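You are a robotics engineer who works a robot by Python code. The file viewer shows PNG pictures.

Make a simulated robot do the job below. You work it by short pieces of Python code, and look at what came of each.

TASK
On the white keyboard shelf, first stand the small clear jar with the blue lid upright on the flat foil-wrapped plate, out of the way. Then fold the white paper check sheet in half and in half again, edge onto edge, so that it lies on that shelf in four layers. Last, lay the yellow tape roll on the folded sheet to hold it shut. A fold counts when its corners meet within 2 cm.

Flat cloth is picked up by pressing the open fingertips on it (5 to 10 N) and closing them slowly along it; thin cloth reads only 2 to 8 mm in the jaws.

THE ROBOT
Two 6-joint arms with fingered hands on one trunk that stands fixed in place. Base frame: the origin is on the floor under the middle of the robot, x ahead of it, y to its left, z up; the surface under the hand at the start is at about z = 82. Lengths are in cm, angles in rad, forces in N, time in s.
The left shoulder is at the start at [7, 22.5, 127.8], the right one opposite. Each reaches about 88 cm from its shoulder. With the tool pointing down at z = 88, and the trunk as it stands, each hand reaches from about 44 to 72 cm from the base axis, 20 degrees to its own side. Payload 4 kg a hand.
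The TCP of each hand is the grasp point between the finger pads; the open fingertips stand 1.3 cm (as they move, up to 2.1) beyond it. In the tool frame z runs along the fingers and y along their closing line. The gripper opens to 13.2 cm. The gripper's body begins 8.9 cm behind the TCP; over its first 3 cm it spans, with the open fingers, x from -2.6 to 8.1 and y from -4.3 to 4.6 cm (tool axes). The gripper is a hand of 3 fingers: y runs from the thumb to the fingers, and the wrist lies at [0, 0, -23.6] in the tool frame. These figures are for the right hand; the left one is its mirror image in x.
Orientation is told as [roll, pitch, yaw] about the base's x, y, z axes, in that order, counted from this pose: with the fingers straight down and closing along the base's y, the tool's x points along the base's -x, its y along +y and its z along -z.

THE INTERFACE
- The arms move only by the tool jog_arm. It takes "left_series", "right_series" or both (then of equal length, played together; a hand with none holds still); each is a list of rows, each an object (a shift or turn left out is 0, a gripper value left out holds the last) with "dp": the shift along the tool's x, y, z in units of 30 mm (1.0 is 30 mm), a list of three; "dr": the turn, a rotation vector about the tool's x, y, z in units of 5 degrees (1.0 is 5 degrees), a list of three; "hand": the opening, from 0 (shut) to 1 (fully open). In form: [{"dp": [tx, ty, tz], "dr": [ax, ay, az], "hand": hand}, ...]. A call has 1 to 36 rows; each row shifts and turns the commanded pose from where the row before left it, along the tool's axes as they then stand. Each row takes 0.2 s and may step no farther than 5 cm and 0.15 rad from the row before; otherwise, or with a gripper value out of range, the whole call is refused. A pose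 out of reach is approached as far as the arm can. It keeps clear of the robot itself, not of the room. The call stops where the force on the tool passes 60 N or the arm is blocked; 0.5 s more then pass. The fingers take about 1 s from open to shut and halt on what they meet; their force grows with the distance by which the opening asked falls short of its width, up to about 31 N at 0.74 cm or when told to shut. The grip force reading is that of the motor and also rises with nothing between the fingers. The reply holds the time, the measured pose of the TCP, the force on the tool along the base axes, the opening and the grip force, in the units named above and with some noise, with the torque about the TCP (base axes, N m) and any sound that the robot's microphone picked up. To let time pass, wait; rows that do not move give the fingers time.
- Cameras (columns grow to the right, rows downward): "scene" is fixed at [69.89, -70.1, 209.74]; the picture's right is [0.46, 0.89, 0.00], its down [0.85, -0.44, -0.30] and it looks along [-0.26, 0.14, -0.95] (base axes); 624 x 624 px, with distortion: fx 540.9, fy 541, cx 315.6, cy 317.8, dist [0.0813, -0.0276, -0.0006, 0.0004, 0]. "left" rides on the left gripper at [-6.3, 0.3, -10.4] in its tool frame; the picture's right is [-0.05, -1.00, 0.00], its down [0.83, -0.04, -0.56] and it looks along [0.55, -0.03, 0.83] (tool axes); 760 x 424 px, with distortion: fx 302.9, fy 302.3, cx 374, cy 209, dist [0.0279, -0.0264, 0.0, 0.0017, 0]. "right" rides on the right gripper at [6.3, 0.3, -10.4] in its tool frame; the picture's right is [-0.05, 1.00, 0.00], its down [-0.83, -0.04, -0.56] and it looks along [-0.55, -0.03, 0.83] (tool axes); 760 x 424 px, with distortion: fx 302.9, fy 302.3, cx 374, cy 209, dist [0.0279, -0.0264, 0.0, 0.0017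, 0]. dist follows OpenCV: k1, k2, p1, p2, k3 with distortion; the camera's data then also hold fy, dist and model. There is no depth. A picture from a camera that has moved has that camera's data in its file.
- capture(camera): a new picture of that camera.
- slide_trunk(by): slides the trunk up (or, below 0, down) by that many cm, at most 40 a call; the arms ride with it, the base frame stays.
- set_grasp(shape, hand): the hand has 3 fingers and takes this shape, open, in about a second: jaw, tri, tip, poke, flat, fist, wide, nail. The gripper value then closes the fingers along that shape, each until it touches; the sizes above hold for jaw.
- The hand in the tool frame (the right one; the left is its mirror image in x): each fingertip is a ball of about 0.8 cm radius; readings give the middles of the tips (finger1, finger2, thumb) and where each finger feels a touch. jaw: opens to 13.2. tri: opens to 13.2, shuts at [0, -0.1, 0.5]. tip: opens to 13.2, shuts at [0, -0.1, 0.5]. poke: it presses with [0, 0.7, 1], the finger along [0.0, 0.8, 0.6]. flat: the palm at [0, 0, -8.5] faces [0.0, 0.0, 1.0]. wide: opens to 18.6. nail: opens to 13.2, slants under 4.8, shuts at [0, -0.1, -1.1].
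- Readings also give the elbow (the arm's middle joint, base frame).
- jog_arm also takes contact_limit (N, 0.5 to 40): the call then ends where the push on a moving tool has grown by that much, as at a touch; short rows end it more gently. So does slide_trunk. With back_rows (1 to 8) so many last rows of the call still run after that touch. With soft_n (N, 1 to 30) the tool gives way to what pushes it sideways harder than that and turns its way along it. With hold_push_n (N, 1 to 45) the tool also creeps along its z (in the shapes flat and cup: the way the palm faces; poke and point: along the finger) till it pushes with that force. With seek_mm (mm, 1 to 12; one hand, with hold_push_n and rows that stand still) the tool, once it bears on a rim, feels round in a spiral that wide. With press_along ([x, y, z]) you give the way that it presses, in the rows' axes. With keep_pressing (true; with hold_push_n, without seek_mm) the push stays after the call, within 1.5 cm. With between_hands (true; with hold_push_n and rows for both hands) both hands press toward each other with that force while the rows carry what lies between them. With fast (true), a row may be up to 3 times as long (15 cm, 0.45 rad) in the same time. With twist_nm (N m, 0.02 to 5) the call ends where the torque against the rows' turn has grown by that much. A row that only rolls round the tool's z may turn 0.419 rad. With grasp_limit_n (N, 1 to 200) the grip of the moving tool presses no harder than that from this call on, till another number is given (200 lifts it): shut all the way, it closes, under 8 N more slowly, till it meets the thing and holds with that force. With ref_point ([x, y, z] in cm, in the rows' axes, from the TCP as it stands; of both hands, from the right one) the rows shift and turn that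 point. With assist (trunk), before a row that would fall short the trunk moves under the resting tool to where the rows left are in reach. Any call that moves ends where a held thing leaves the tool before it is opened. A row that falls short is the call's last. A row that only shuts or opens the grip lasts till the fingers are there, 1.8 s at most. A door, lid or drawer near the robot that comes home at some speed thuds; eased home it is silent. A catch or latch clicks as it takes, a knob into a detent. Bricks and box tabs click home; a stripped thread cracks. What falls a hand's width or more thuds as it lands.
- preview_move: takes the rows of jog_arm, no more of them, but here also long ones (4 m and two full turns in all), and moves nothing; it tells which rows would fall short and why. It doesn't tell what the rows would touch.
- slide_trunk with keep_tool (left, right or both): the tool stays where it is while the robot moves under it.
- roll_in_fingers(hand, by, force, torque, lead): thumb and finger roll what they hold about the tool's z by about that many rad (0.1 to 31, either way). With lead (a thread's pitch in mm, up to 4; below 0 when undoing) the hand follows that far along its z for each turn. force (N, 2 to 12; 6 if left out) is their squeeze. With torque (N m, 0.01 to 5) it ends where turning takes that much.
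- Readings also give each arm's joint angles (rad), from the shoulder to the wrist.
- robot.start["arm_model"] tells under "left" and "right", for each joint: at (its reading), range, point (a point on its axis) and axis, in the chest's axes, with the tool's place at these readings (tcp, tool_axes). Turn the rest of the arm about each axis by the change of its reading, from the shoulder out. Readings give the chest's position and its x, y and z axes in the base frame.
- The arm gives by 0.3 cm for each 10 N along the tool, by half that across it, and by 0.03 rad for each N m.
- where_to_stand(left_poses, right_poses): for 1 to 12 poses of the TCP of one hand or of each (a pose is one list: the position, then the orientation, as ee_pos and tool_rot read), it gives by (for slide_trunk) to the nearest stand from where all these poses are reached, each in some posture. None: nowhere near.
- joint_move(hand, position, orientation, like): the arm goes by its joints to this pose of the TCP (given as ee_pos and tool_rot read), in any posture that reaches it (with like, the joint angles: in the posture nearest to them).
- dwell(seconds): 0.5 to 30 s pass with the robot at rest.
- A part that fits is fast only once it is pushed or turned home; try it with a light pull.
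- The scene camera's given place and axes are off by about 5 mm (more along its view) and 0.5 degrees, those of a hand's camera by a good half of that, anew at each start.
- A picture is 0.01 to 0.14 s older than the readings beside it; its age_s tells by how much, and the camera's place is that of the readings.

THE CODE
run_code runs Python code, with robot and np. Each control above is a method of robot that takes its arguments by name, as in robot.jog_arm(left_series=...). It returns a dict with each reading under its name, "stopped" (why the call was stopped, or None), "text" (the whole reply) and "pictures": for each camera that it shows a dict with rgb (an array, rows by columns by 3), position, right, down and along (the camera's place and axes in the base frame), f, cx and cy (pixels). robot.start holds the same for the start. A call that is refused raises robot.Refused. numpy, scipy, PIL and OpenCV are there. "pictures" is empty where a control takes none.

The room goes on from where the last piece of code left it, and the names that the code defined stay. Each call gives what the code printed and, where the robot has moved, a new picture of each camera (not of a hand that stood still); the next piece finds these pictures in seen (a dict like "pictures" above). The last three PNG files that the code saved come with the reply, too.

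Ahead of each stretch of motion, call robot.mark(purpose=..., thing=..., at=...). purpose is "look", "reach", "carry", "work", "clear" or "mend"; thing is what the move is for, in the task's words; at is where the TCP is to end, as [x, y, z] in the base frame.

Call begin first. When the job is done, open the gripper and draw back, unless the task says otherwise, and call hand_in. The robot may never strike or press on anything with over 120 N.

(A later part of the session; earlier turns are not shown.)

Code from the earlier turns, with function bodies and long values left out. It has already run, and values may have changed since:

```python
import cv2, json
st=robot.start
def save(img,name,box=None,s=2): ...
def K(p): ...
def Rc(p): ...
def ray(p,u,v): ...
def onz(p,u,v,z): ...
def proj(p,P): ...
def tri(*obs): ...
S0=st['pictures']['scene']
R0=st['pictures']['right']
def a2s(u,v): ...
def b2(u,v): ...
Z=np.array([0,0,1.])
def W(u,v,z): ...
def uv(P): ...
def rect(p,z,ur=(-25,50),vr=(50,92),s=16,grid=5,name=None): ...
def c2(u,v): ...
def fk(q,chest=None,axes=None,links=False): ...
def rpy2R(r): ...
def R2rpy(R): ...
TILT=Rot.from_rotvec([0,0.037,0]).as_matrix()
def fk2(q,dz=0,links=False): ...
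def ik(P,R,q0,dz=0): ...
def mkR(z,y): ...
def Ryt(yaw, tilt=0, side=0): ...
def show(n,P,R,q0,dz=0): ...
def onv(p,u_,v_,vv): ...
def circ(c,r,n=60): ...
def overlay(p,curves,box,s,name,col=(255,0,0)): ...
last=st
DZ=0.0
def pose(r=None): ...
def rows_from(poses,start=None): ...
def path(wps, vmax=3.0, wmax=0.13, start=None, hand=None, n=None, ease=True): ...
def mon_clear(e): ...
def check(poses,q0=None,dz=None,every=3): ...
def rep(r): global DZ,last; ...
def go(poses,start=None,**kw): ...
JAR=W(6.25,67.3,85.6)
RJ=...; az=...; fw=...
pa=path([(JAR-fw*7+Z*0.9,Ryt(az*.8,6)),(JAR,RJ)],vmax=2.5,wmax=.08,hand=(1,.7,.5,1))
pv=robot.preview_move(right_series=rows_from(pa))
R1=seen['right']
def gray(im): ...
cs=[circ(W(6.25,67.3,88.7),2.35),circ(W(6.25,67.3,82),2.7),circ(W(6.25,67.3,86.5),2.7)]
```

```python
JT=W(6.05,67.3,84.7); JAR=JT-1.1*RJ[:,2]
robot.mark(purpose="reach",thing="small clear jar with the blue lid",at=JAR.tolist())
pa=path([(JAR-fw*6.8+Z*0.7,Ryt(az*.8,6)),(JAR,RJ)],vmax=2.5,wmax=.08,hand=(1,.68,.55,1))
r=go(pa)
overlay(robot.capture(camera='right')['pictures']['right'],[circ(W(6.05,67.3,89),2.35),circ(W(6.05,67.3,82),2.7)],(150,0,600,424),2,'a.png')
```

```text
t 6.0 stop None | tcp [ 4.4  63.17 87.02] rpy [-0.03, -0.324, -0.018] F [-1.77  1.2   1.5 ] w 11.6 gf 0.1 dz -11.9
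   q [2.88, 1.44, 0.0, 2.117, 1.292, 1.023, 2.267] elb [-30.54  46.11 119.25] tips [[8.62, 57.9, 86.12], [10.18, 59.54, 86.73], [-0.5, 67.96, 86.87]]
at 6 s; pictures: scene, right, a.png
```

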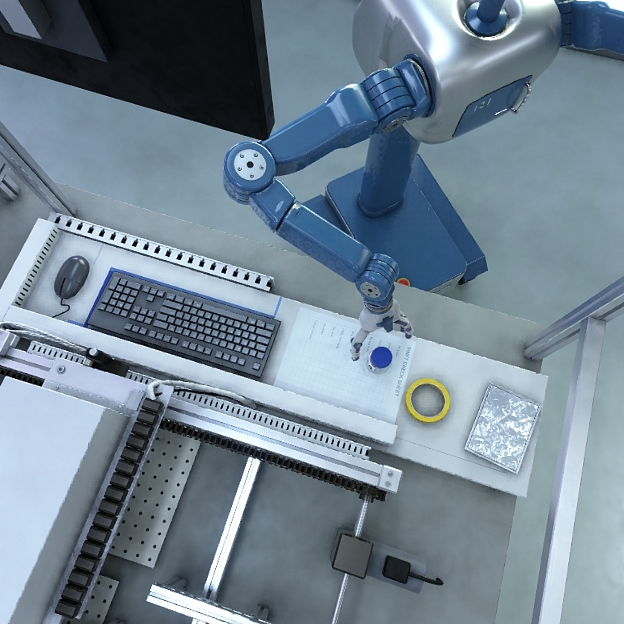

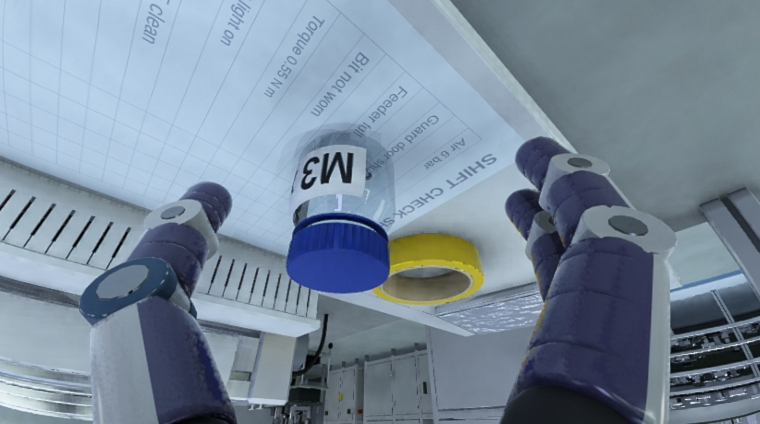

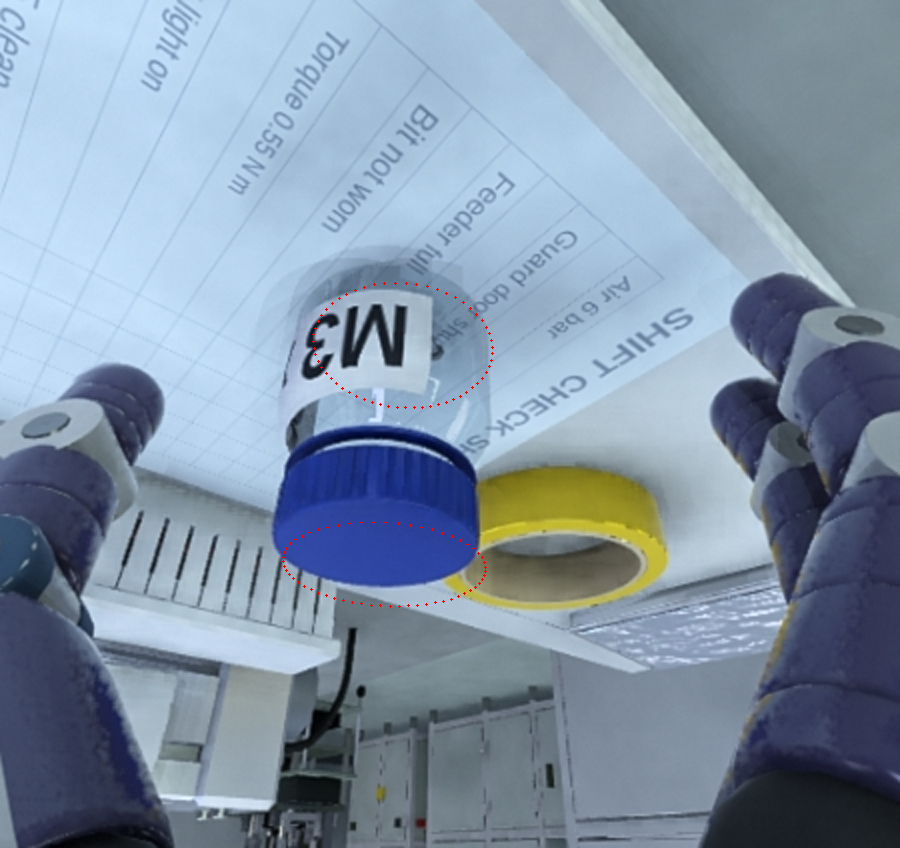

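```python
print(r['text']); c=robot.capture(camera='right'); print(c['text']); print({k:v for k,v in c['pictures']['right'].items() if k!='rgb'})
print(len(pa)); 
for p in pa: print(uv(p[0]),R2rpy(p[1]),p[2])
```

```text
time: 6.0
left_ee_pos: [65.81, 22.39, 95.65]
left_tool_rot: [0.0, 0.003, 0.001]
left_force: [0.0, 0.5, 0.3]
left_moment: [0.03, 0.04, -0.02]
left_gripper_width: 13.19
left_grasp_force: 0.1
left_shape: jaw
left_fingertips: [[-1.17, 7.34, 0.54], [1.15, 7.42, 0.45], [0.0, -7.48, 0.37]]
left_joint angles: [2.225, 0.002, 0.0, 1.159, -0.002, -1.051, 1.571]
left_elbow: [34.23, 22.57, 133.23]
right_ee_pos: [47.78, -41.56, 87.02]
right_tool_rot: [-0.03, -0.324, -0.018]
right_force: [-0.4, -2.1, 1.5]
right_moment: [0.11, 0.05, 0.09]
right_gripper_width: 11.6
right_grasp_force: 0.1
right_shape: jaw
right_fingertips: [[1.11, 6.71, 0.38], [-1.23, 6.7, 0.52], [0.01, -6.84, 0.36]]
right_joint angles: [2.88, 1.44, 0.0, 2.117, 1.292, 1.023, 2.267]
right_elbow: [11.01, -54.2, 119.25]
right hand out of reach, approached as far as the arm can: row 7 (row 7: the arm can't take that pose from this posture; short by 0.5 cm and 0.035 rad)
right joints allow a turn about the tool's z of: [0.698, -5.236]
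trunk travel left (down, up): [-69.1, 14.9]
chest position: [2.14, -0.05, 115.9]
chest axes: [[0.9998, 0.0001, -0.019], [-0.0001, 1.0, 0.0003], [0.019, -0.0003, 0.9998]]
taken
{'position': array([ 38.6 , -40.74,  94.8 ]), 'right': array([ 0.07,  1.  , -0.01]), 'down': array([ 0.61, -0.03,  0.79]), 'along': array([ 0.79, -0.07, -0.61]), 'f': 302.9, 'cx': 374.0, 'cy': 209.0, 'fy': 302.3, 'dist': array([ 0.03, -0.03,  0.  ,  0.  ,  0.  ]), 'model': 'radial', 'age_s': 0.091}
10
[-3.44 64.84 86.21] [-0.   -0.02 -0.  ] 1.0
[-2.23 63.8  86.28] [-0.   -0.04 -0.01] 1.0
[-0.4  62.46 86.34] [-0.   -0.07 -0.03] 1.0
[ 1.47 61.87 86.37] [-0.   -0.12 -0.04] 1.0
[ 2.66 62.03 86.33] [-0.   -0.2  -0.04] 1.0
[ 3.75 62.5  86.24] [-0.   -0.27 -0.05] 0.9644444444444444
[ 4.66 63.39 86.11] [-0.   -0.34 -0.05] 0.8933333333333334
[ 5.33 64.81 85.92] [-0.   -0.41 -0.05] 0.8222222222222222
[ 5.63 66.18 85.75] [-0.   -0.47 -0.05] 0.7511111111111112
[ 5.7  66.92 85.67] [-0.   -0.49 -0.05] 0.68
at 6 s; pictures: none, as the robot has not moved
```

```python
R2=c['pictures']['right']
for q_,P_,dz_ in ((st['right_joint angles'],st['right_ee_pos'],0),([2.897, 1.452, 0.0, 1.847, 1.606, 1.278, 1.857],W(-4,65.34,86.18),-11.9),(r['right_joint angles'],r['right_ee_pos'],-11.9)):
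    P,R=fk2(q_,dz_);print(P-P_,R2rpy(R).round(3).tolist())
print(r['right_tool_rot'])
rect(R2,82,ur=(-15,45),vr=(50,90),s=22,name='a.png')
def lidfit(p,pts):
    return pts
save(R2['rgb'],'b.png',(260,100,420,310),5)
P,R=pose();print(R.T@(R2['position']-P), R.T@R2['along'],R.T@R2['down'])
P,R=pose(st);print(R.T@(R0['position']-P), R.T@R0['along'],R.T@R0['down'])
```

```text
[-0.13 -0.06 -0.02] [-0.001, 0.003, 0.001]
[-0.31  0.16  0.09] [-0.003, -0.009, 0.001]
[-0.3  -0.01 -0.07] [-0.032, -0.325, -0.02]
[-0.03, -0.324, -0.018]
[  6.24   0.35 -10.32] [-0.56 -0.03  0.83] [-0.83 -0.04 -0.56]
[  6.19   0.36 -10.22] [-0.55 -0.03  0.83] [-0.83 -0.04 -0.55]
at 6 s; pictures: a.png, b.png
```

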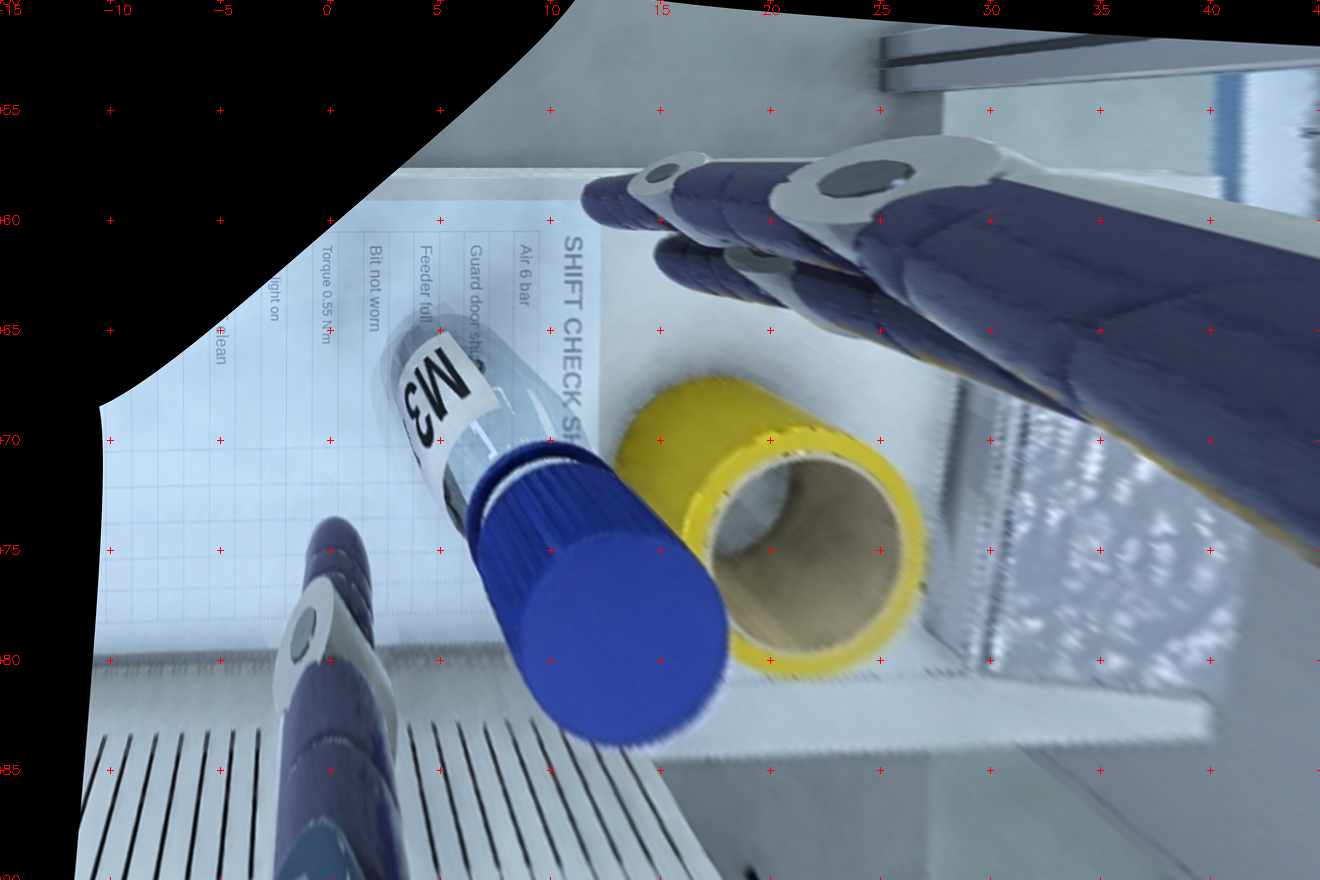

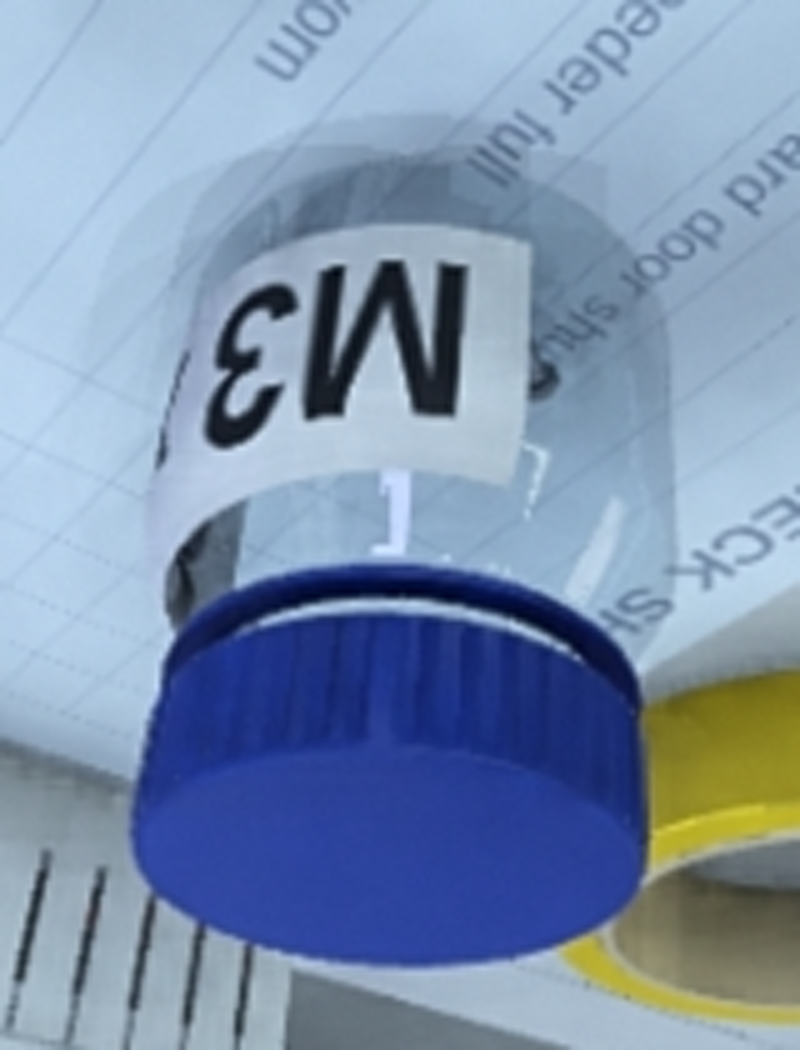

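```python
r=rep(robot.dwell(seconds=0.5));print(r['right_moment'])
R3=robot.capture(camera='right')['pictures']['right'];print({k:v for k,v in R3.items() if k in('position','along')})
print(np.abs(R3['rgb'].astype(int)-R2['rgb']).mean())
rect(R3,82,ur=(-15,45),vr=(50,90),s=22,name='a.png');
```

```text
t 6.5 stop None | tcp [ 4.8  63.48 87.37] rpy [-0.034, -0.342, -0.003] F [ 1.13 -1.27 -2.7 ] w 11.6 gf 0.0 dz -11.9
   q [2.902, 1.459, 0.0, 2.121, 1.279, 1.035, 2.248] elb [-30.85  46.39 118.73] tips [[8.9, 58.12, 86.26], [10.38, 59.67, 86.95], [-0.03, 68.33, 87.25]]
[-0.15, -0.13, -0.08]
{'position': array([ 38.86, -40.72,  95.03]), 'along': array([ 0.8 , -0.06, -0.6 ])}
13.950924776564051
at 6 s; pictures: scene, right, a.png
```

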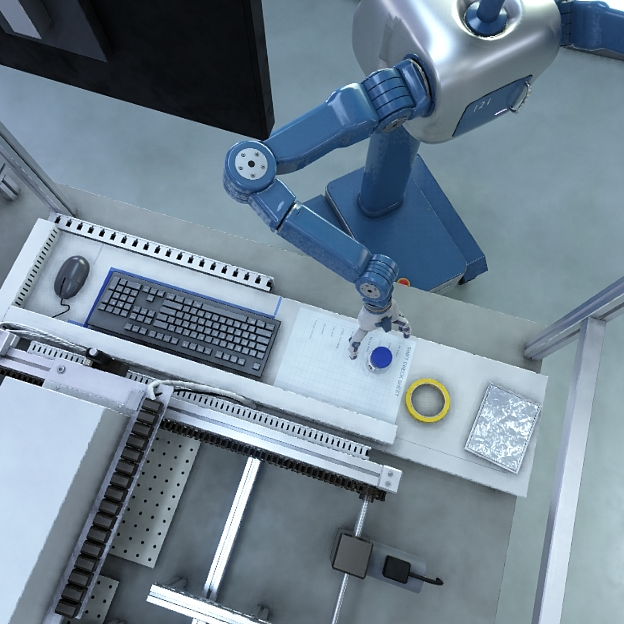

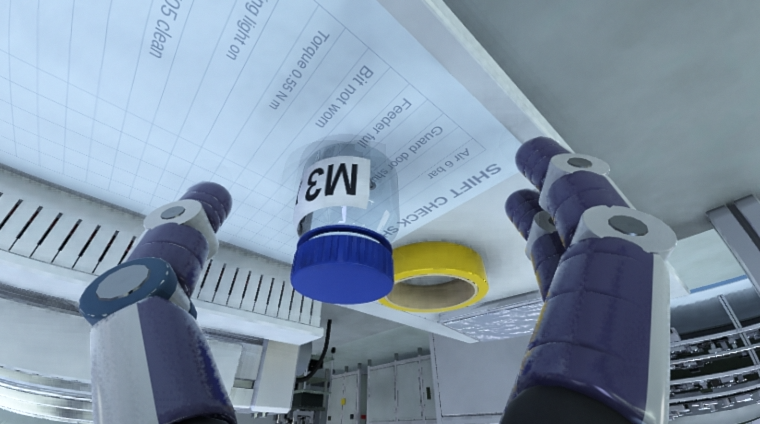

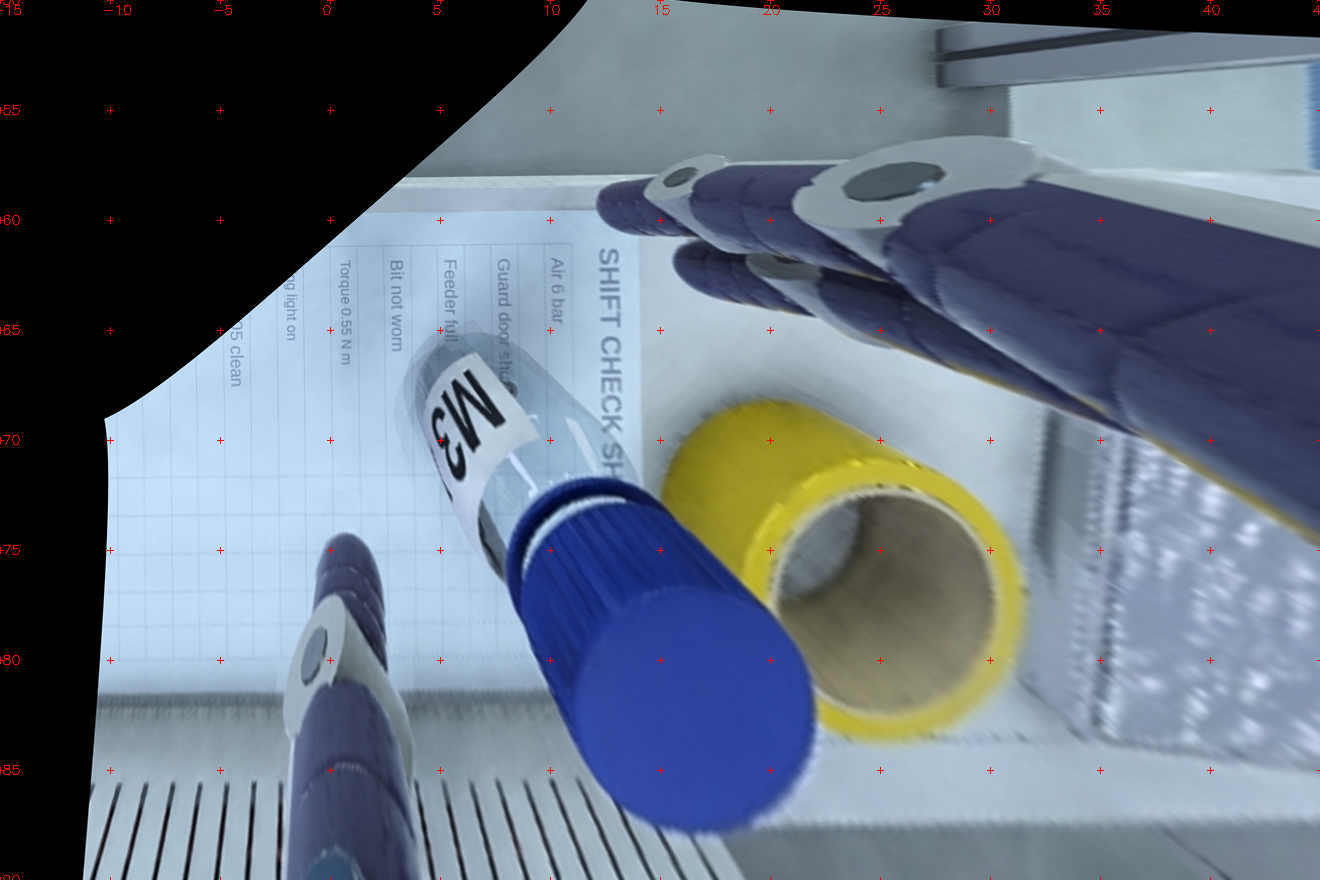

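```python
OFF=np.array([0.3,-0.05,0.0])
def fk2(q,dz=0,links=False):
    return fk(q,chest=TILT@np.array([0,0,127.8+dz])+OFF*min(1,-dz/12)+np.array([.13,.06,0])*max(0,1+dz/12),axes=TILT.T,links=links)
for az,t in ((-6,26),):
    RJ=Ryt(az,t);JAR=JT-1.1*RJ[:,2]
    pa=path([(JAR+np.array([-1.6,.4,.3]),Ryt(az+1,t-5)),(JAR,RJ)],vmax=1.5,wmax=.05,hand=(.88,.66,.3,1))
    q=check(pa,None,None,1)
    RP=Ryt(-20,t)
    pp=path([(W(8.5,67.6,88.8),RJ),(W(19,69.5,90.2),Ryt(-11,t)),(W(33,72,89.8),RP),(W(35,72.4,87.6),RP)],start=(JAR,RJ))
    check(pp,q,None,1)
print(robot.preview_move(right_series=rows_from(pa+pp))['text'])
```

```text
0 [ 4.8  63.81 87.1 ] e0.00 [2.85 1.39 2.1  1.31 0.95 2.28] elb [-29.  48. 120.] wr [ -0.  58. 109.] mon 15.3
1 [ 4.83 64.54 86.54] e0.00 [2.8  1.33 2.08 1.32 0.88 2.31] elb [-28.  48. 122.] wr [ -0.  58. 109.] mon 14.0
2 [ 4.9  65.52 85.99] e0.00 [2.75 1.28 2.05 1.33 0.79 2.35] elb [-27.  49. 123.] wr [ -1.  59. 108.] mon 12.8
3 [ 5.19 66.3  85.78] e0.00 [2.74 1.3  2.04 1.27 0.77 2.39] elb [-27.  49. 122.] wr [ -1.  59. 107.] mon 13.4
4 [ 5.55 66.75 85.7 ] e0.00 [2.72 1.29 2.04 1.22 0.73 2.44] elb [-27.  49. 123.] wr [ -1.  59. 107.] mon 13.2
5 [ 5.75 66.93 85.69] e0.00 [2.71 1.28 2.04 1.2  0.72 2.47] elb [-27.  49. 123.] wr [ -1.  59. 107.] mon 13.1
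rows 6 max err 0.00 max joint step 0.08 monitor 12.8
0 [ 6.25 67.06 86.5 ] e0.00 [2.71 1.23 2.04 1.24 0.69 2.48] elb [-26.  49. 124.] wr [ -0.  59. 108.] mon 11.6
1 [ 7.48 67.37 88.11] e0.00 [2.7  1.11 2.03 1.32 0.62 2.5 ] elb [-23.  49. 127.] wr [  1.  59. 109.] mon 8.5
2 [10.07 67.92 89.23] e0.00 [2.61 0.88 1.99 1.43 0.47 2.59] elb [-18.  49. 132.] wr [  4.  60. 110.] mon 7.1
3 [12.9  68.44 89.76] e0.00 [2.54 0.69 1.93 1.56 0.36 2.64] elb [-12.  49. 134.] wr [  7.  60. 111.] mon 11.3
4 [15.77 68.94 90.07] e0.00 [2.48 0.54 1.87 1.74 0.29 2.61] elb [ -7.  48. 135.] wr [ 10.  60. 111.] mon 15.8
5 [18.65 69.44 90.2 ] e0.00 [2.42 0.42 1.79 1.98 0.25 2.5 ] elb [ -3.  47. 135.] wr [ 13.  61. 111.] mon 19.9
6 [21.54 69.95 90.19] e0.00 [2.36 0.31 1.71 2.24 0.24 2.36] elb [  1.  46. 135.] wr [ 16.  61. 111.] mon 23.6
7 [24.42 70.46 90.16] e0.00 [2.31 0.22 1.61 2.46 0.27 2.24] elb [  4.  46. 134.] wr [ 19.  62. 111.] mon 26.9
8 [27.31 70.96 90.1 ] e0.00 [2.25 0.15 1.5  2.62 0.31 2.18] elb [  6.  45. 133.] wr [ 22.  62. 111.] mon 29.8
9 [30.19 71.48 89.99] e0.00 [2.19 0.08 1.38 2.73 0.38 2.16] elb [  9.  44. 131.] wr [ 25.  62. 111.] mon 32.4
10 [33.06 72.01 89.79] e0.00 [2.12 0.03 1.24 2.78 0.45 2.18] elb [ 11.  44. 129.] wr [ 29.  63. 111.] mon 34.8
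11 [34.47 72.29 88.4 ] e0.00 [2.05 0.01 1.15 2.81 0.47 2.17] elb [ 12.  44. 127.] wr [ 30.  63. 110.] mon 36.2
12 [35.  72.4 87.6] e0.00 [2.02 0.01 1.11 2.81 0.48 2.18] elb [ 12.  44. 127.] wr [ 31.  63. 109.] mon 36.8
rows 13 max err 0.00 max joint step 0.26 monitor 7.1
every row is in reach
right fingertips at the last pose, as now bent (base frame): [[76.7, -21.2, 87.6], [78.6, -22.0, 88.6], [72.6, -34.1, 87.5]]
at 6 s; pictures: scene
```

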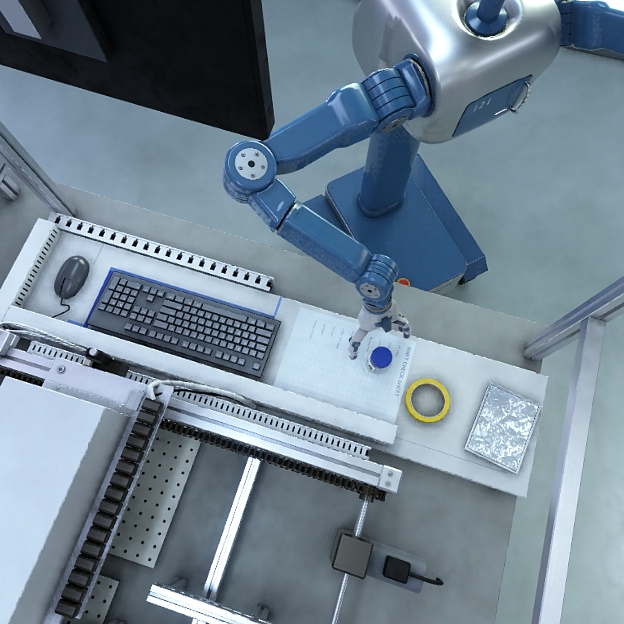

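```python
def rep(r):
    global last,DZ
    last=r;P,R=pose();DZ=r['chest position'][2]-127.79
    print('t',r['time'],'stop',r['stopped'],'| tcp',uv(P),'rpy',r['right_tool_rot'],'F',uv(r['right_force']),'w',r['right_gripper_width'],'gf',r['right_grasp_force'],'dz %.1f'%DZ)
    print('   q',r['right_joint angles'],'elb',uv(r['right_elbow']),'tips',[uv(P+R@np.array(t)).round(2).tolist() for t in r['right_fingertips']])
    for l in r['text'].split('\n'):
        if not l.startswith(('time:','left_','right_ee','right_tool','right_force:','right_moment','right_gripper_w','right_grasp_f','right_shape','right_fingertips','right_joint','right_elbow','trunk travel','chest ')): print('   >',l)
    return r
robot.mark(purpose="reach",thing="small clear jar with the blue lid",at=JAR.tolist())
r=go(pa); print('aim',uv(JAR),R2rpy(RJ))
```

```text
t 10.2 stop None | tcp [ 5.5 66.1 85.2] rpy [0.016, -0.455, -0.112] F [ 1.27 -1.13 -2.1 ] w 8.75 gf 0.0 dz -11.9
   q [2.775, 1.412, 0.0, 2.065, 1.161, 0.812, 2.416] elb [-30.31  46.73 119.39] tips [[9.14, 62.18, 84.29], [10.3, 63.8, 85.25], [1.46, 69.6, 84.76]]
   > right hand out of reach, approached as far as the arm can: row 6 (row 6: the arm is stretched; short by 0.8 cm and 0.0 rad)
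   > right joints allow a turn about the tool's z of: [0.524, -5.411]
aim [ 5.75 66.93 85.69] [ 0.   -0.45 -0.1 ]
at 10 s; pictures: scene, right
```

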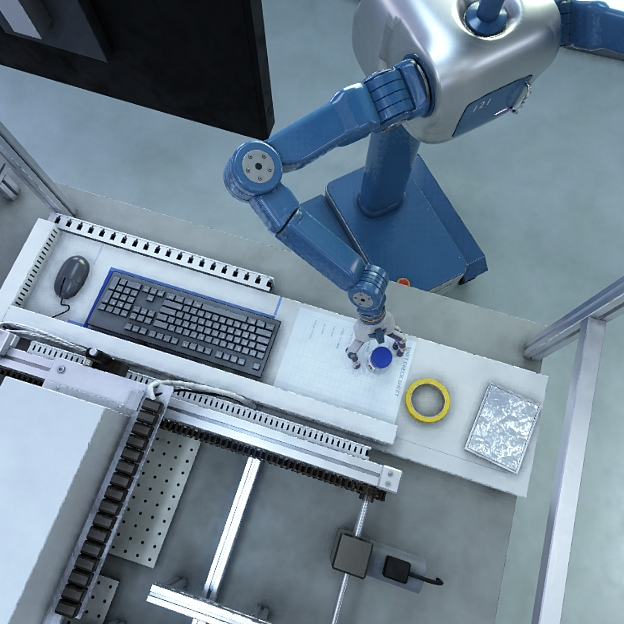

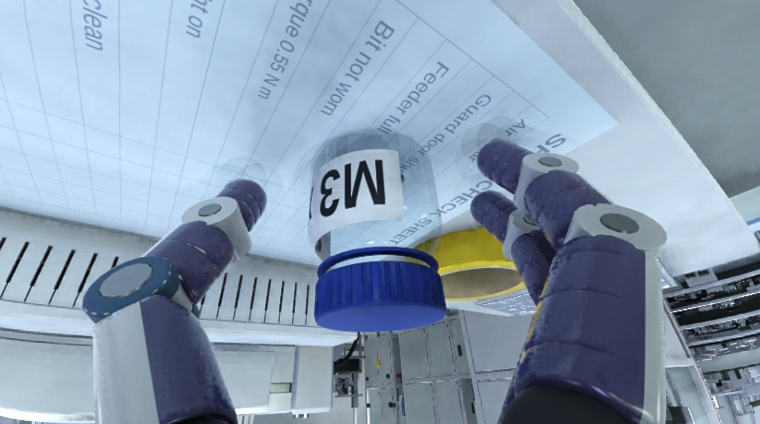

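```python
P,R=fk2(r['right_joint angles'],DZ);print(P-pose()[0],R2rpy(R))
az,t=-10,22
RJ=Ryt(az,t);JAR=JT-1.1*RJ[:,2]
pa=path([(JAR,RJ)],vmax=.6,wmax=.03)
q=check(pa,None,None,1)
RP=Ryt(-26,t)
pp=path([(W(8.5,67.6,88.8),RJ),(W(19,69.5,90.0),Ryt(-16,t)),(W(32.8,71.7,89),RP),(W(34.8,72,87.4),RP)],start=(JAR,RJ))
check(pp,q,None,1)
print(robot.preview_move(right_series=rows_from(pa+pp))['text'])
rect(seen['scene'],83,ur=(15,50),vr=(52,90),s=24,name='a.png');
```

```text
[ 0.04 -0.1   0.08] [ 0.01 -0.45 -0.11]
0 [ 5.53 66.17 85.24] e0.00 [2.75 1.36 2.06 1.17 0.78 2.45] elb [-28.  49. 121.] wr [ -1.  58. 107.] mon 15.2
1 [ 5.58 66.32 85.33] e0.00 [2.71 1.29 2.05 1.21 0.73 2.49] elb [-27.  49. 122.] wr [ -1.  59. 107.] mon 13.3
2 [ 5.66 66.53 85.46] e0.00 [2.68 1.21 2.04 1.25 0.68 2.52] elb [-25.  49. 124.] wr [ -0.  59. 107.] mon 11.3
3 [ 5.73 66.74 85.59] e0.00 [2.65 1.14 2.02 1.3  0.65 2.54] elb [-24.  50. 126.] wr [  0.  59. 107.] mon 9.8
4 [ 5.79 66.89 85.68] e0.00 [2.63 1.1  2.01 1.34 0.63 2.55] elb [-23.  50. 127.] wr [  1.  60. 108.] mon 9.0
5 [ 5.81 66.96 85.72] e0.00 [2.63 1.09 2.   1.36 0.63 2.55] elb [-22.  50. 127.] wr [  1.  60. 108.] mon 8.7
rows 6 max err 0.00 max joint step 0.08 monitor 8.7
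0 [ 6.3  67.09 86.52] e0.00 [2.63 1.05 2.   1.39 0.62 2.54] elb [-22.  50. 128.] wr [  1.  60. 108.] mon 7.9
1 [ 7.47 67.37 88.11] e0.00 [2.64 0.97 1.99 1.49 0.58 2.52] elb [-20.  49. 130.] wr [  2.  60. 110.] mon 6.7
2 [10.01 67.91 89.17] e0.00 [2.58 0.79 1.94 1.64 0.47 2.53] elb [-15.  49. 133.] wr [  5.  61. 111.] mon 8.9
3 [12.79 68.43 89.62] e0.00 [2.51 0.62 1.88 1.82 0.39 2.51] elb [-10.  49. 135.] wr [  8.  61. 112.] mon 13.3
4 [15.59 68.92 89.88] e0.00 [2.45 0.49 1.81 2.03 0.34 2.44] elb [ -6.  48. 135.] wr [ 11.  61. 112.] mon 17.4
5 [18.41 69.4  90.  ] e0.00 [2.4  0.38 1.74 2.25 0.33 2.34] elb [ -2.  47. 135.] wr [ 14.  62. 112.] mon 21.2
6 [21.23 69.87 89.98] e0.00 [2.34 0.28 1.65 2.45 0.34 2.25] elb [  2.  46. 135.] wr [ 17.  62. 112.] mon 24.7
7 [24.05 70.33 89.89] e0.00 [2.29 0.2  1.55 2.6  0.37 2.2 ] elb [  4.  45. 134.] wr [ 20.  62. 112.] mon 27.7
8 [26.87 70.78 89.72] e0.00 [2.23 0.13 1.44 2.71 0.43 2.19] elb [  7.  45. 132.] wr [ 23.  63. 112.] mon 30.5
9 [29.68 71.22 89.46] e0.00 [2.16 0.08 1.31 2.78 0.49 2.2 ] elb [  9.  44. 131.] wr [ 26.  63. 111.] mon 33.0
10 [32.48 71.65 89.06] e0.00 [2.08 0.03 1.17 2.83 0.57 2.23] elb [ 11.  44. 128.] wr [ 30.  63. 111.] mon 35.4
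11 [34.14 71.9  88.07] e0.00 [2.02 0.01 1.07 2.85 0.61 2.23] elb [ 12.  44. 126.] wr [ 31.  64. 110.] mon 36.9
12 [34.8 72.  87.4] e0.00 [ 1.99 -0.    1.02  2.85  0.62  2.23] elb [ 12.  44. 125.] wr [ 32.  64. 109.] mon 37.6
rows 13 max err 0.00 max joint step 0.22 monitor 6.7
every row is in reach
right fingertips at the last pose, as now bent (base frame): [[76.9, -23.0, 87.4], [78.9, -24.0, 88.3], [72.9, -32.7, 87.6]]
at 10 s; pictures: scene, a.png
```

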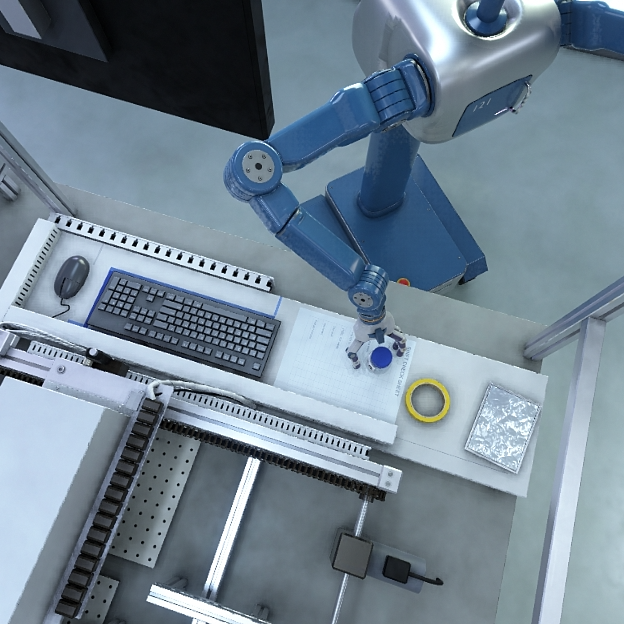

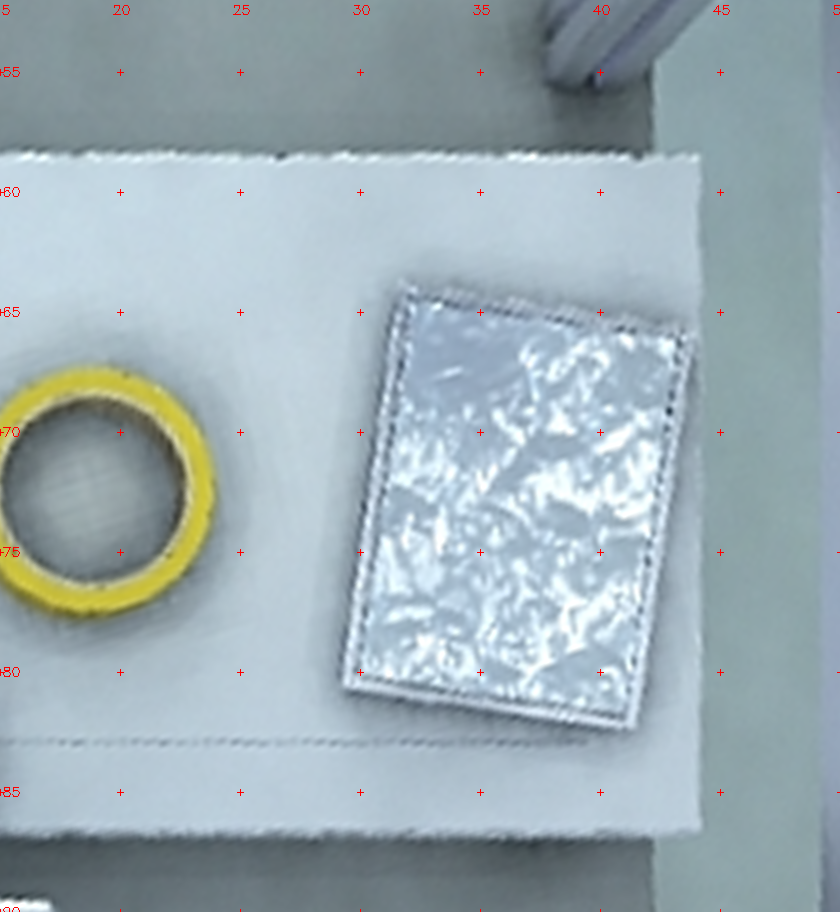

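```python
az,t=-11,23
RJ=Ryt(az,t);JAR=JT-1.1*RJ[:,2]
robot.mark(purpose="reach",thing="small clear jar with the blue lid",at=JAR.tolist())
pa=path([(JAR,RJ)],vmax=.6,wmax=.035)
r=go(pa); print('aim',uv(JAR),R2rpy(RJ))
err=JAR-pose()[0]; print('err',err)
if np.linalg.norm(err)<0.45:
    r=rep(robot.jog_arm(right_series=[{'hand':0.5},{'hand':0.0},{}],grasp_limit_n=14))
```

```text
t 11.6 stop None | tcp [ 4.87 67.08 85.49] rpy [0.036, -0.405, -0.244] F [ 0.    0.14 -0.8 ] w 8.75 gf 0.1 dz -11.9
   q [2.702, 1.25, 0.0, 2.019, 1.274, 0.728, 2.552] elb [-27.82  47.57 124.19] tips [[8.96, 63.6, 84.72], [10.07, 65.44, 85.62], [0.42, 70.03, 84.95]]
   > right joints allow a turn about the tool's z of: [0.349, -5.585]
aim [ 5.81 66.94 85.71] [-0.   -0.4  -0.19]
err [0.56 0.76 0.22]
at 12 s; pictures: scene, right
```

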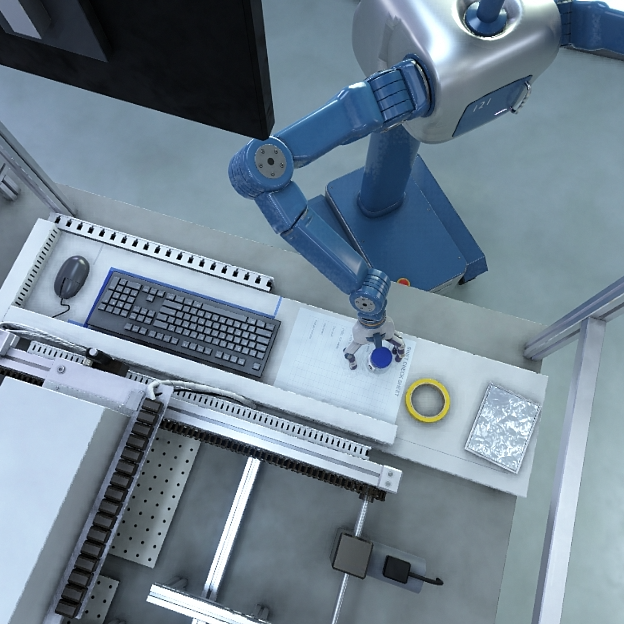

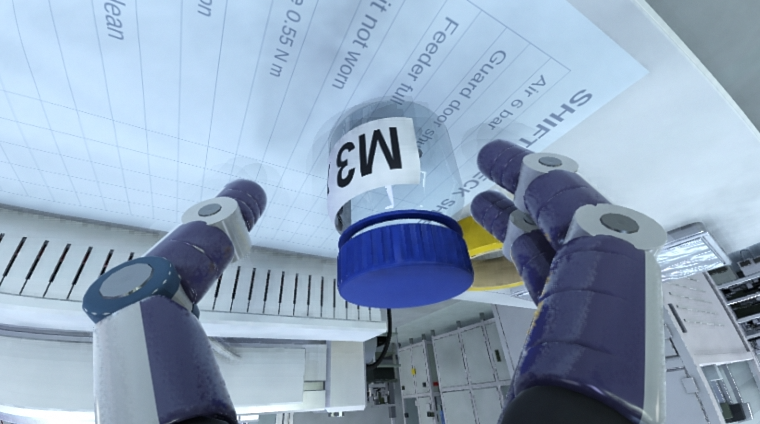

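```python
pa=path([(JAR,RJ)],n=2,hand=(.66,.6,0,1))
r=go(pa+[pa[-1]]); print('aim',uv(JAR),R2rpy(RJ))
err=JAR-pose()[0]; print('err',err)
if np.linalg.norm(err)<0.45:
    r=rep(robot.jog_arm(right_series=[{'hand':0.45},{'hand':0.0},{}],grasp_limit_n=14))
```

```text
t 13.5 stop None | tcp [ 5.58 66.94 85.93] rpy [0.002, -0.4, -0.189] F [-0.21 -0.21  0.3 ] w 7.97 gf 0.0 dz -11.9
   q [2.656, 1.134, 0.0, 2.023, 1.302, 0.665, 2.574] elb [-25.19  47.74 126.45] tips [[8.96, 63.61, 85.0], [10.15, 65.38, 85.87], [1.61, 69.8, 85.48]]
   > right joints allow a turn about the tool's z of: [0.349, -5.585]
aim [ 5.81 66.94 85.71] [-0.   -0.4  -0.19]
err [ 0.16  0.16 -0.22]
t 15.5 stop None | tcp [ 5.57 66.92 85.93] rpy [0.002, -0.4, -0.189] F [-0.49  0.49  0.4 ] w 4.93 gf 14.1 dz -11.9
   q [2.66, 1.138, 0.0, 2.025, 1.3, 0.668, 2.574] elb [-25.34  47.76 126.56] tips [[7.68, 64.38, 84.96], [9.0, 66.19, 85.99], [3.01, 68.93, 85.55]]
   > right_mean force: [-0.14, -0.11, 0.22]
   > right_touch: [[1.04, 2.59, 0.49], [-0.89, 2.69, 0.63], [0.02, -2.69, 0.46]]
   > right joints allow a turn about the tool's z of: [0.349, -5.585]
at 16 s; pictures: scene, right
```

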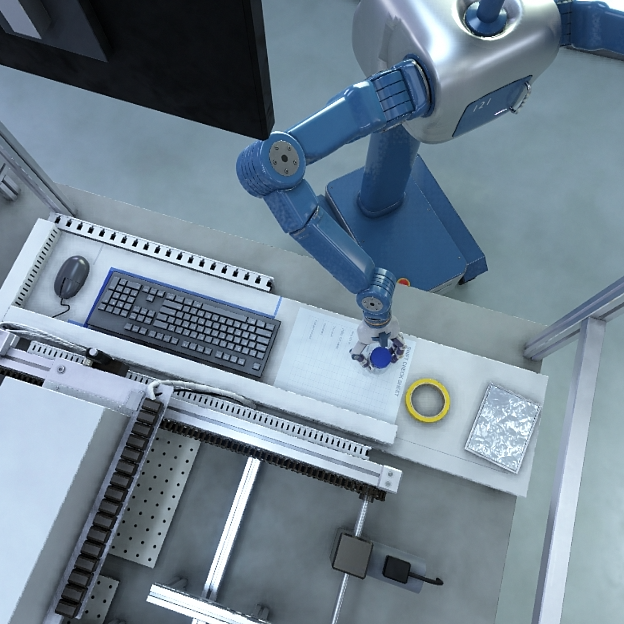

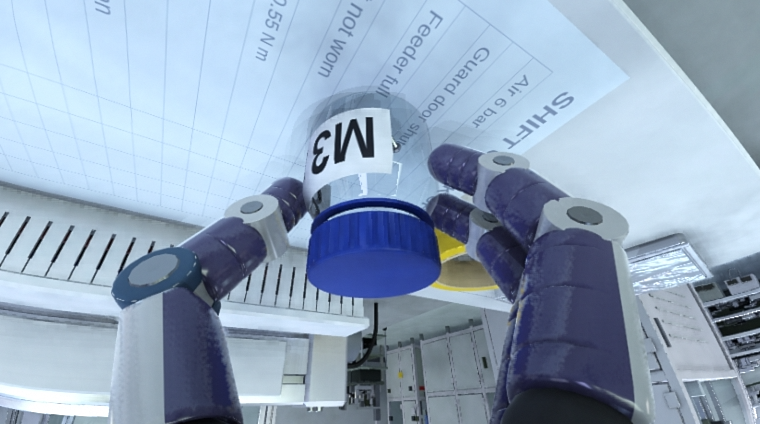

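```python
RP=Ryt(-24,24)
robot.mark(purpose="carry",thing="small clear jar with the blue lid",at=W(35.1,71.8,87.1).tolist())
pp=path([(W(6.6,67.1,88.0),RJ),(W(10,67.8,89.8),RJ),(W(19,69.3,90.4),Ryt(-16,23.5)),(W(33,71.5,89.8),RP),(W(35.1,71.8,88.4),RP)],vmax=2.6)
check(pp,None,None,0)
pv=robot.preview_move(right_series=rows_from(pp))['text'];print(pv)
if pv.startswith('every row'): r=go(pp)
```

```text
rows 15 max err 0.00 max joint step 0.18 monitor 6.6
every row is in reach
right fingertips at the last pose, as now bent (base frame): [[76.0, -22.5, 87.5], [78.0, -23.4, 88.5], [74.4, -28.9, 88.0]]
t 19.6 stop None | tcp [35.11 71.67 88.3 ] rpy [-0.002, -0.42, -0.42] F [-0.14  0.   -0.7 ] w 4.86 gf 14.1 dz -11.9
   q [2.032, -0.012, 0.0, 1.093, 2.82, 0.559, 2.244] elb [ 10.76  42.05 127.65] tips [[37.7, 69.7, 87.36], [38.38, 71.78, 88.31], [32.09, 72.95, 88.06]]
   > right_touch: [[0.96, 2.57, 0.53], [-0.94, 2.52, 0.5], [-0.06, -2.63, 0.34]]
   > right joints allow a turn about the tool's z of: [0.698, -5.236]
at 20 s; pictures: scene, right
```

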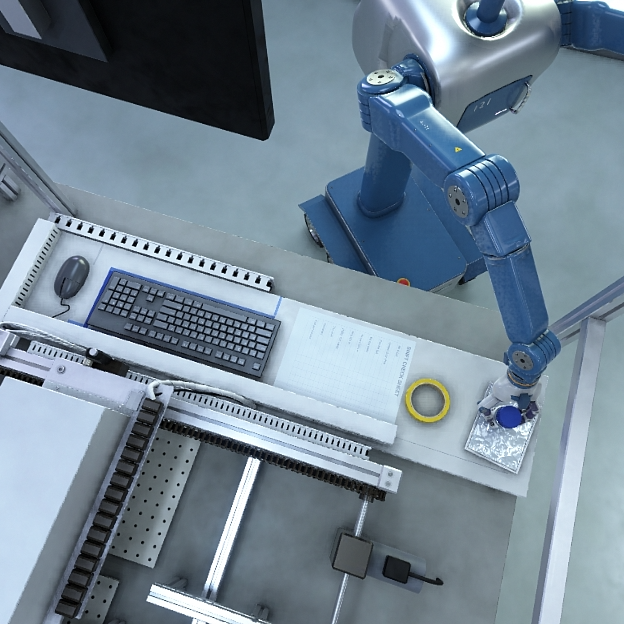

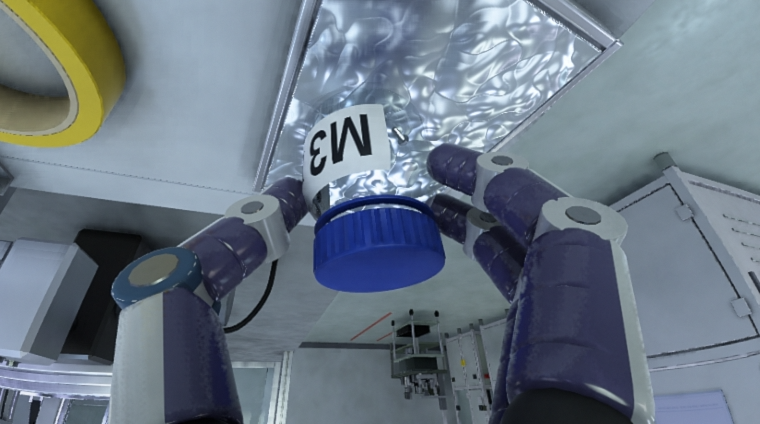

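```python
P,R=pose()
pp=[(P+W(0.03*i,0.03*i,-0.3*i),R) for i in range(1,9)]
r=go(pp,contact_limit=2.5)
```

```text
t 21.2 stop stopped in row 6 (right hand): the force on the tool changed by as much as was asked; the commanded pose now lies on the row's line, as far along as the tool got | tcp [35.23 71.83 87.44] rpy [-0.002, -0.42, -0.42] F [ 0.57 -0.71 -0.7 ] w 4.83 gf 14.3 dz -11.9
   q [2.005, -0.012, 0.0, 1.073, 2.817, 0.552, 2.25] elb [ 10.91  41.9  126.9 ] tips [[37.81, 69.86, 86.5], [38.49, 71.93, 87.45], [32.21, 73.11, 87.2]]
   > right_touch: [[1.03, 2.6, 0.5], [-0.95, 2.48, 0.56], [-0.04, -2.72, 0.39]]
   > right joints allow a turn about the tool's z of: [0.698, -5.236]
   > stopped in row 6 (right hand): the force on the tool changed by as much as was asked; the commanded pose now lies on the row's line, as far along as the tool got
at 21 s; pictures: scene, right
```

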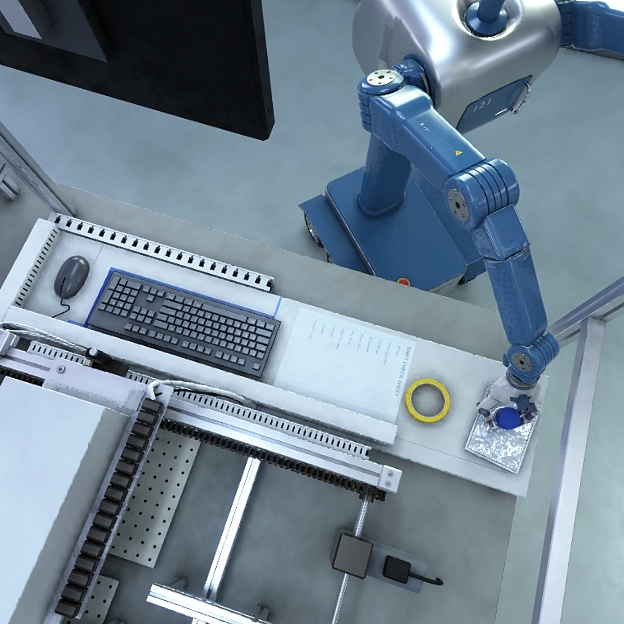

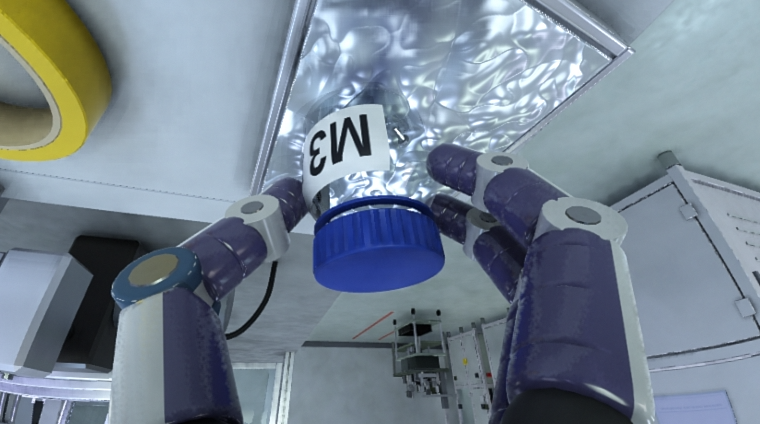

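```python
R4=seen['right']
print(uv(tri((R4,631,52),(S0,*a2s(1167,582)))[0]), tri((R4,631,52),(S0,*a2s(1167,582)))[1])
print(uv(tri((R4,611,57),(S0,*a2s(1157,588)))[0]))
save(R4['rgb'],'a.png',(220,0,660,300),3)
for z in (82,83,83.5): print(z,uv(onz(R4,631,52,z)),uv(onz(R4,611,57,z)),uv(onz(R4,252,188,z)))
```

```text
[43.98 65.68 82.87] [0.0, 0.0]
[43.56 66.15 82.71]
82 [44.89 65.93 82.  ] [44.27 66.37 82.  ] [29.6  80.63 82.  ]
83 [43.84 65.64 83.  ] [43.27 66.05 83.  ] [29.79 79.15 83.  ]
83.5 [43.31 65.5  83.5 ] [42.77 65.89 83.5 ] [29.89 78.41 83.5 ]
at 21 s; pictures: a.png
```

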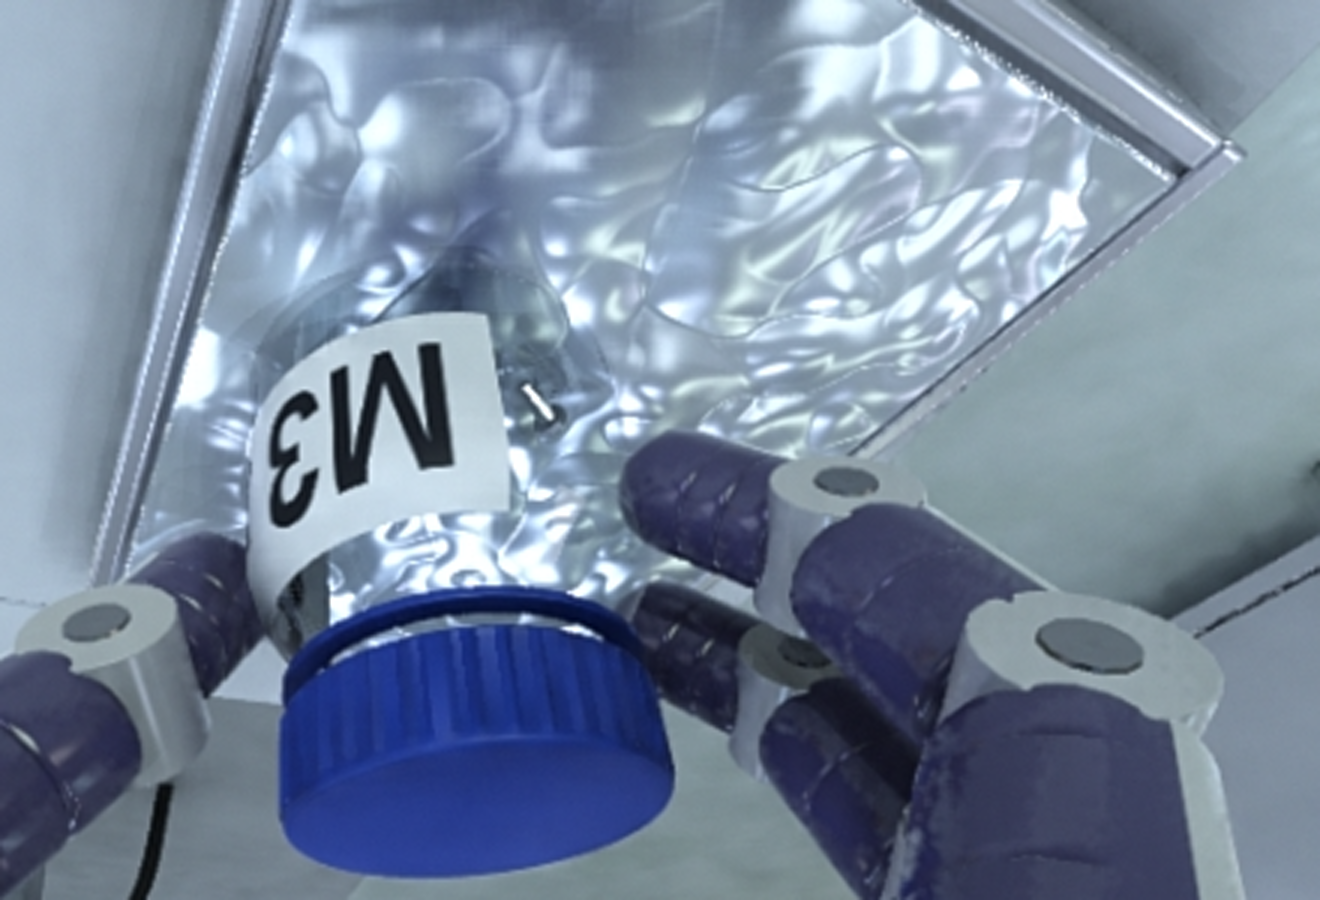

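```python
P,R=pose()
pp=[(P+W(0,0,-0.12*i),R) for i in range(1,11)]
r=go(pp,contact_limit=3.5)
```

```text
t 22.4 stop stopped in row 4 (right hand): the force on the tool changed by as much as was asked; the commanded pose now lies on the row's line, as far along as the tool got | tcp [35.23 71.79 87.41] rpy [-0.001, -0.42, -0.42] F [0.28 0.42 0.4 ] w 4.83 gf 13.7 dz -11.9
   q [2.005, -0.012, 0.0, 1.073, 2.82, 0.55, 2.244] elb [ 10.91  41.9  126.9 ] tips [[37.81, 69.81, 86.47], [38.49, 71.89, 87.42], [32.21, 73.07, 87.17]]
   > right_touch: [[1.02, 2.61, 0.48], [-0.9, 2.51, 0.67], [-0.11, -2.68, 0.38]]
   > right joints allow a turn about the tool's z of: [0.698, -5.236]
   > stopped in row 4 (right hand): the force on the tool changed by as much as was asked; the commanded pose now lies on the row's line, as far along as the tool got
at 22 s; pictures: scene
```

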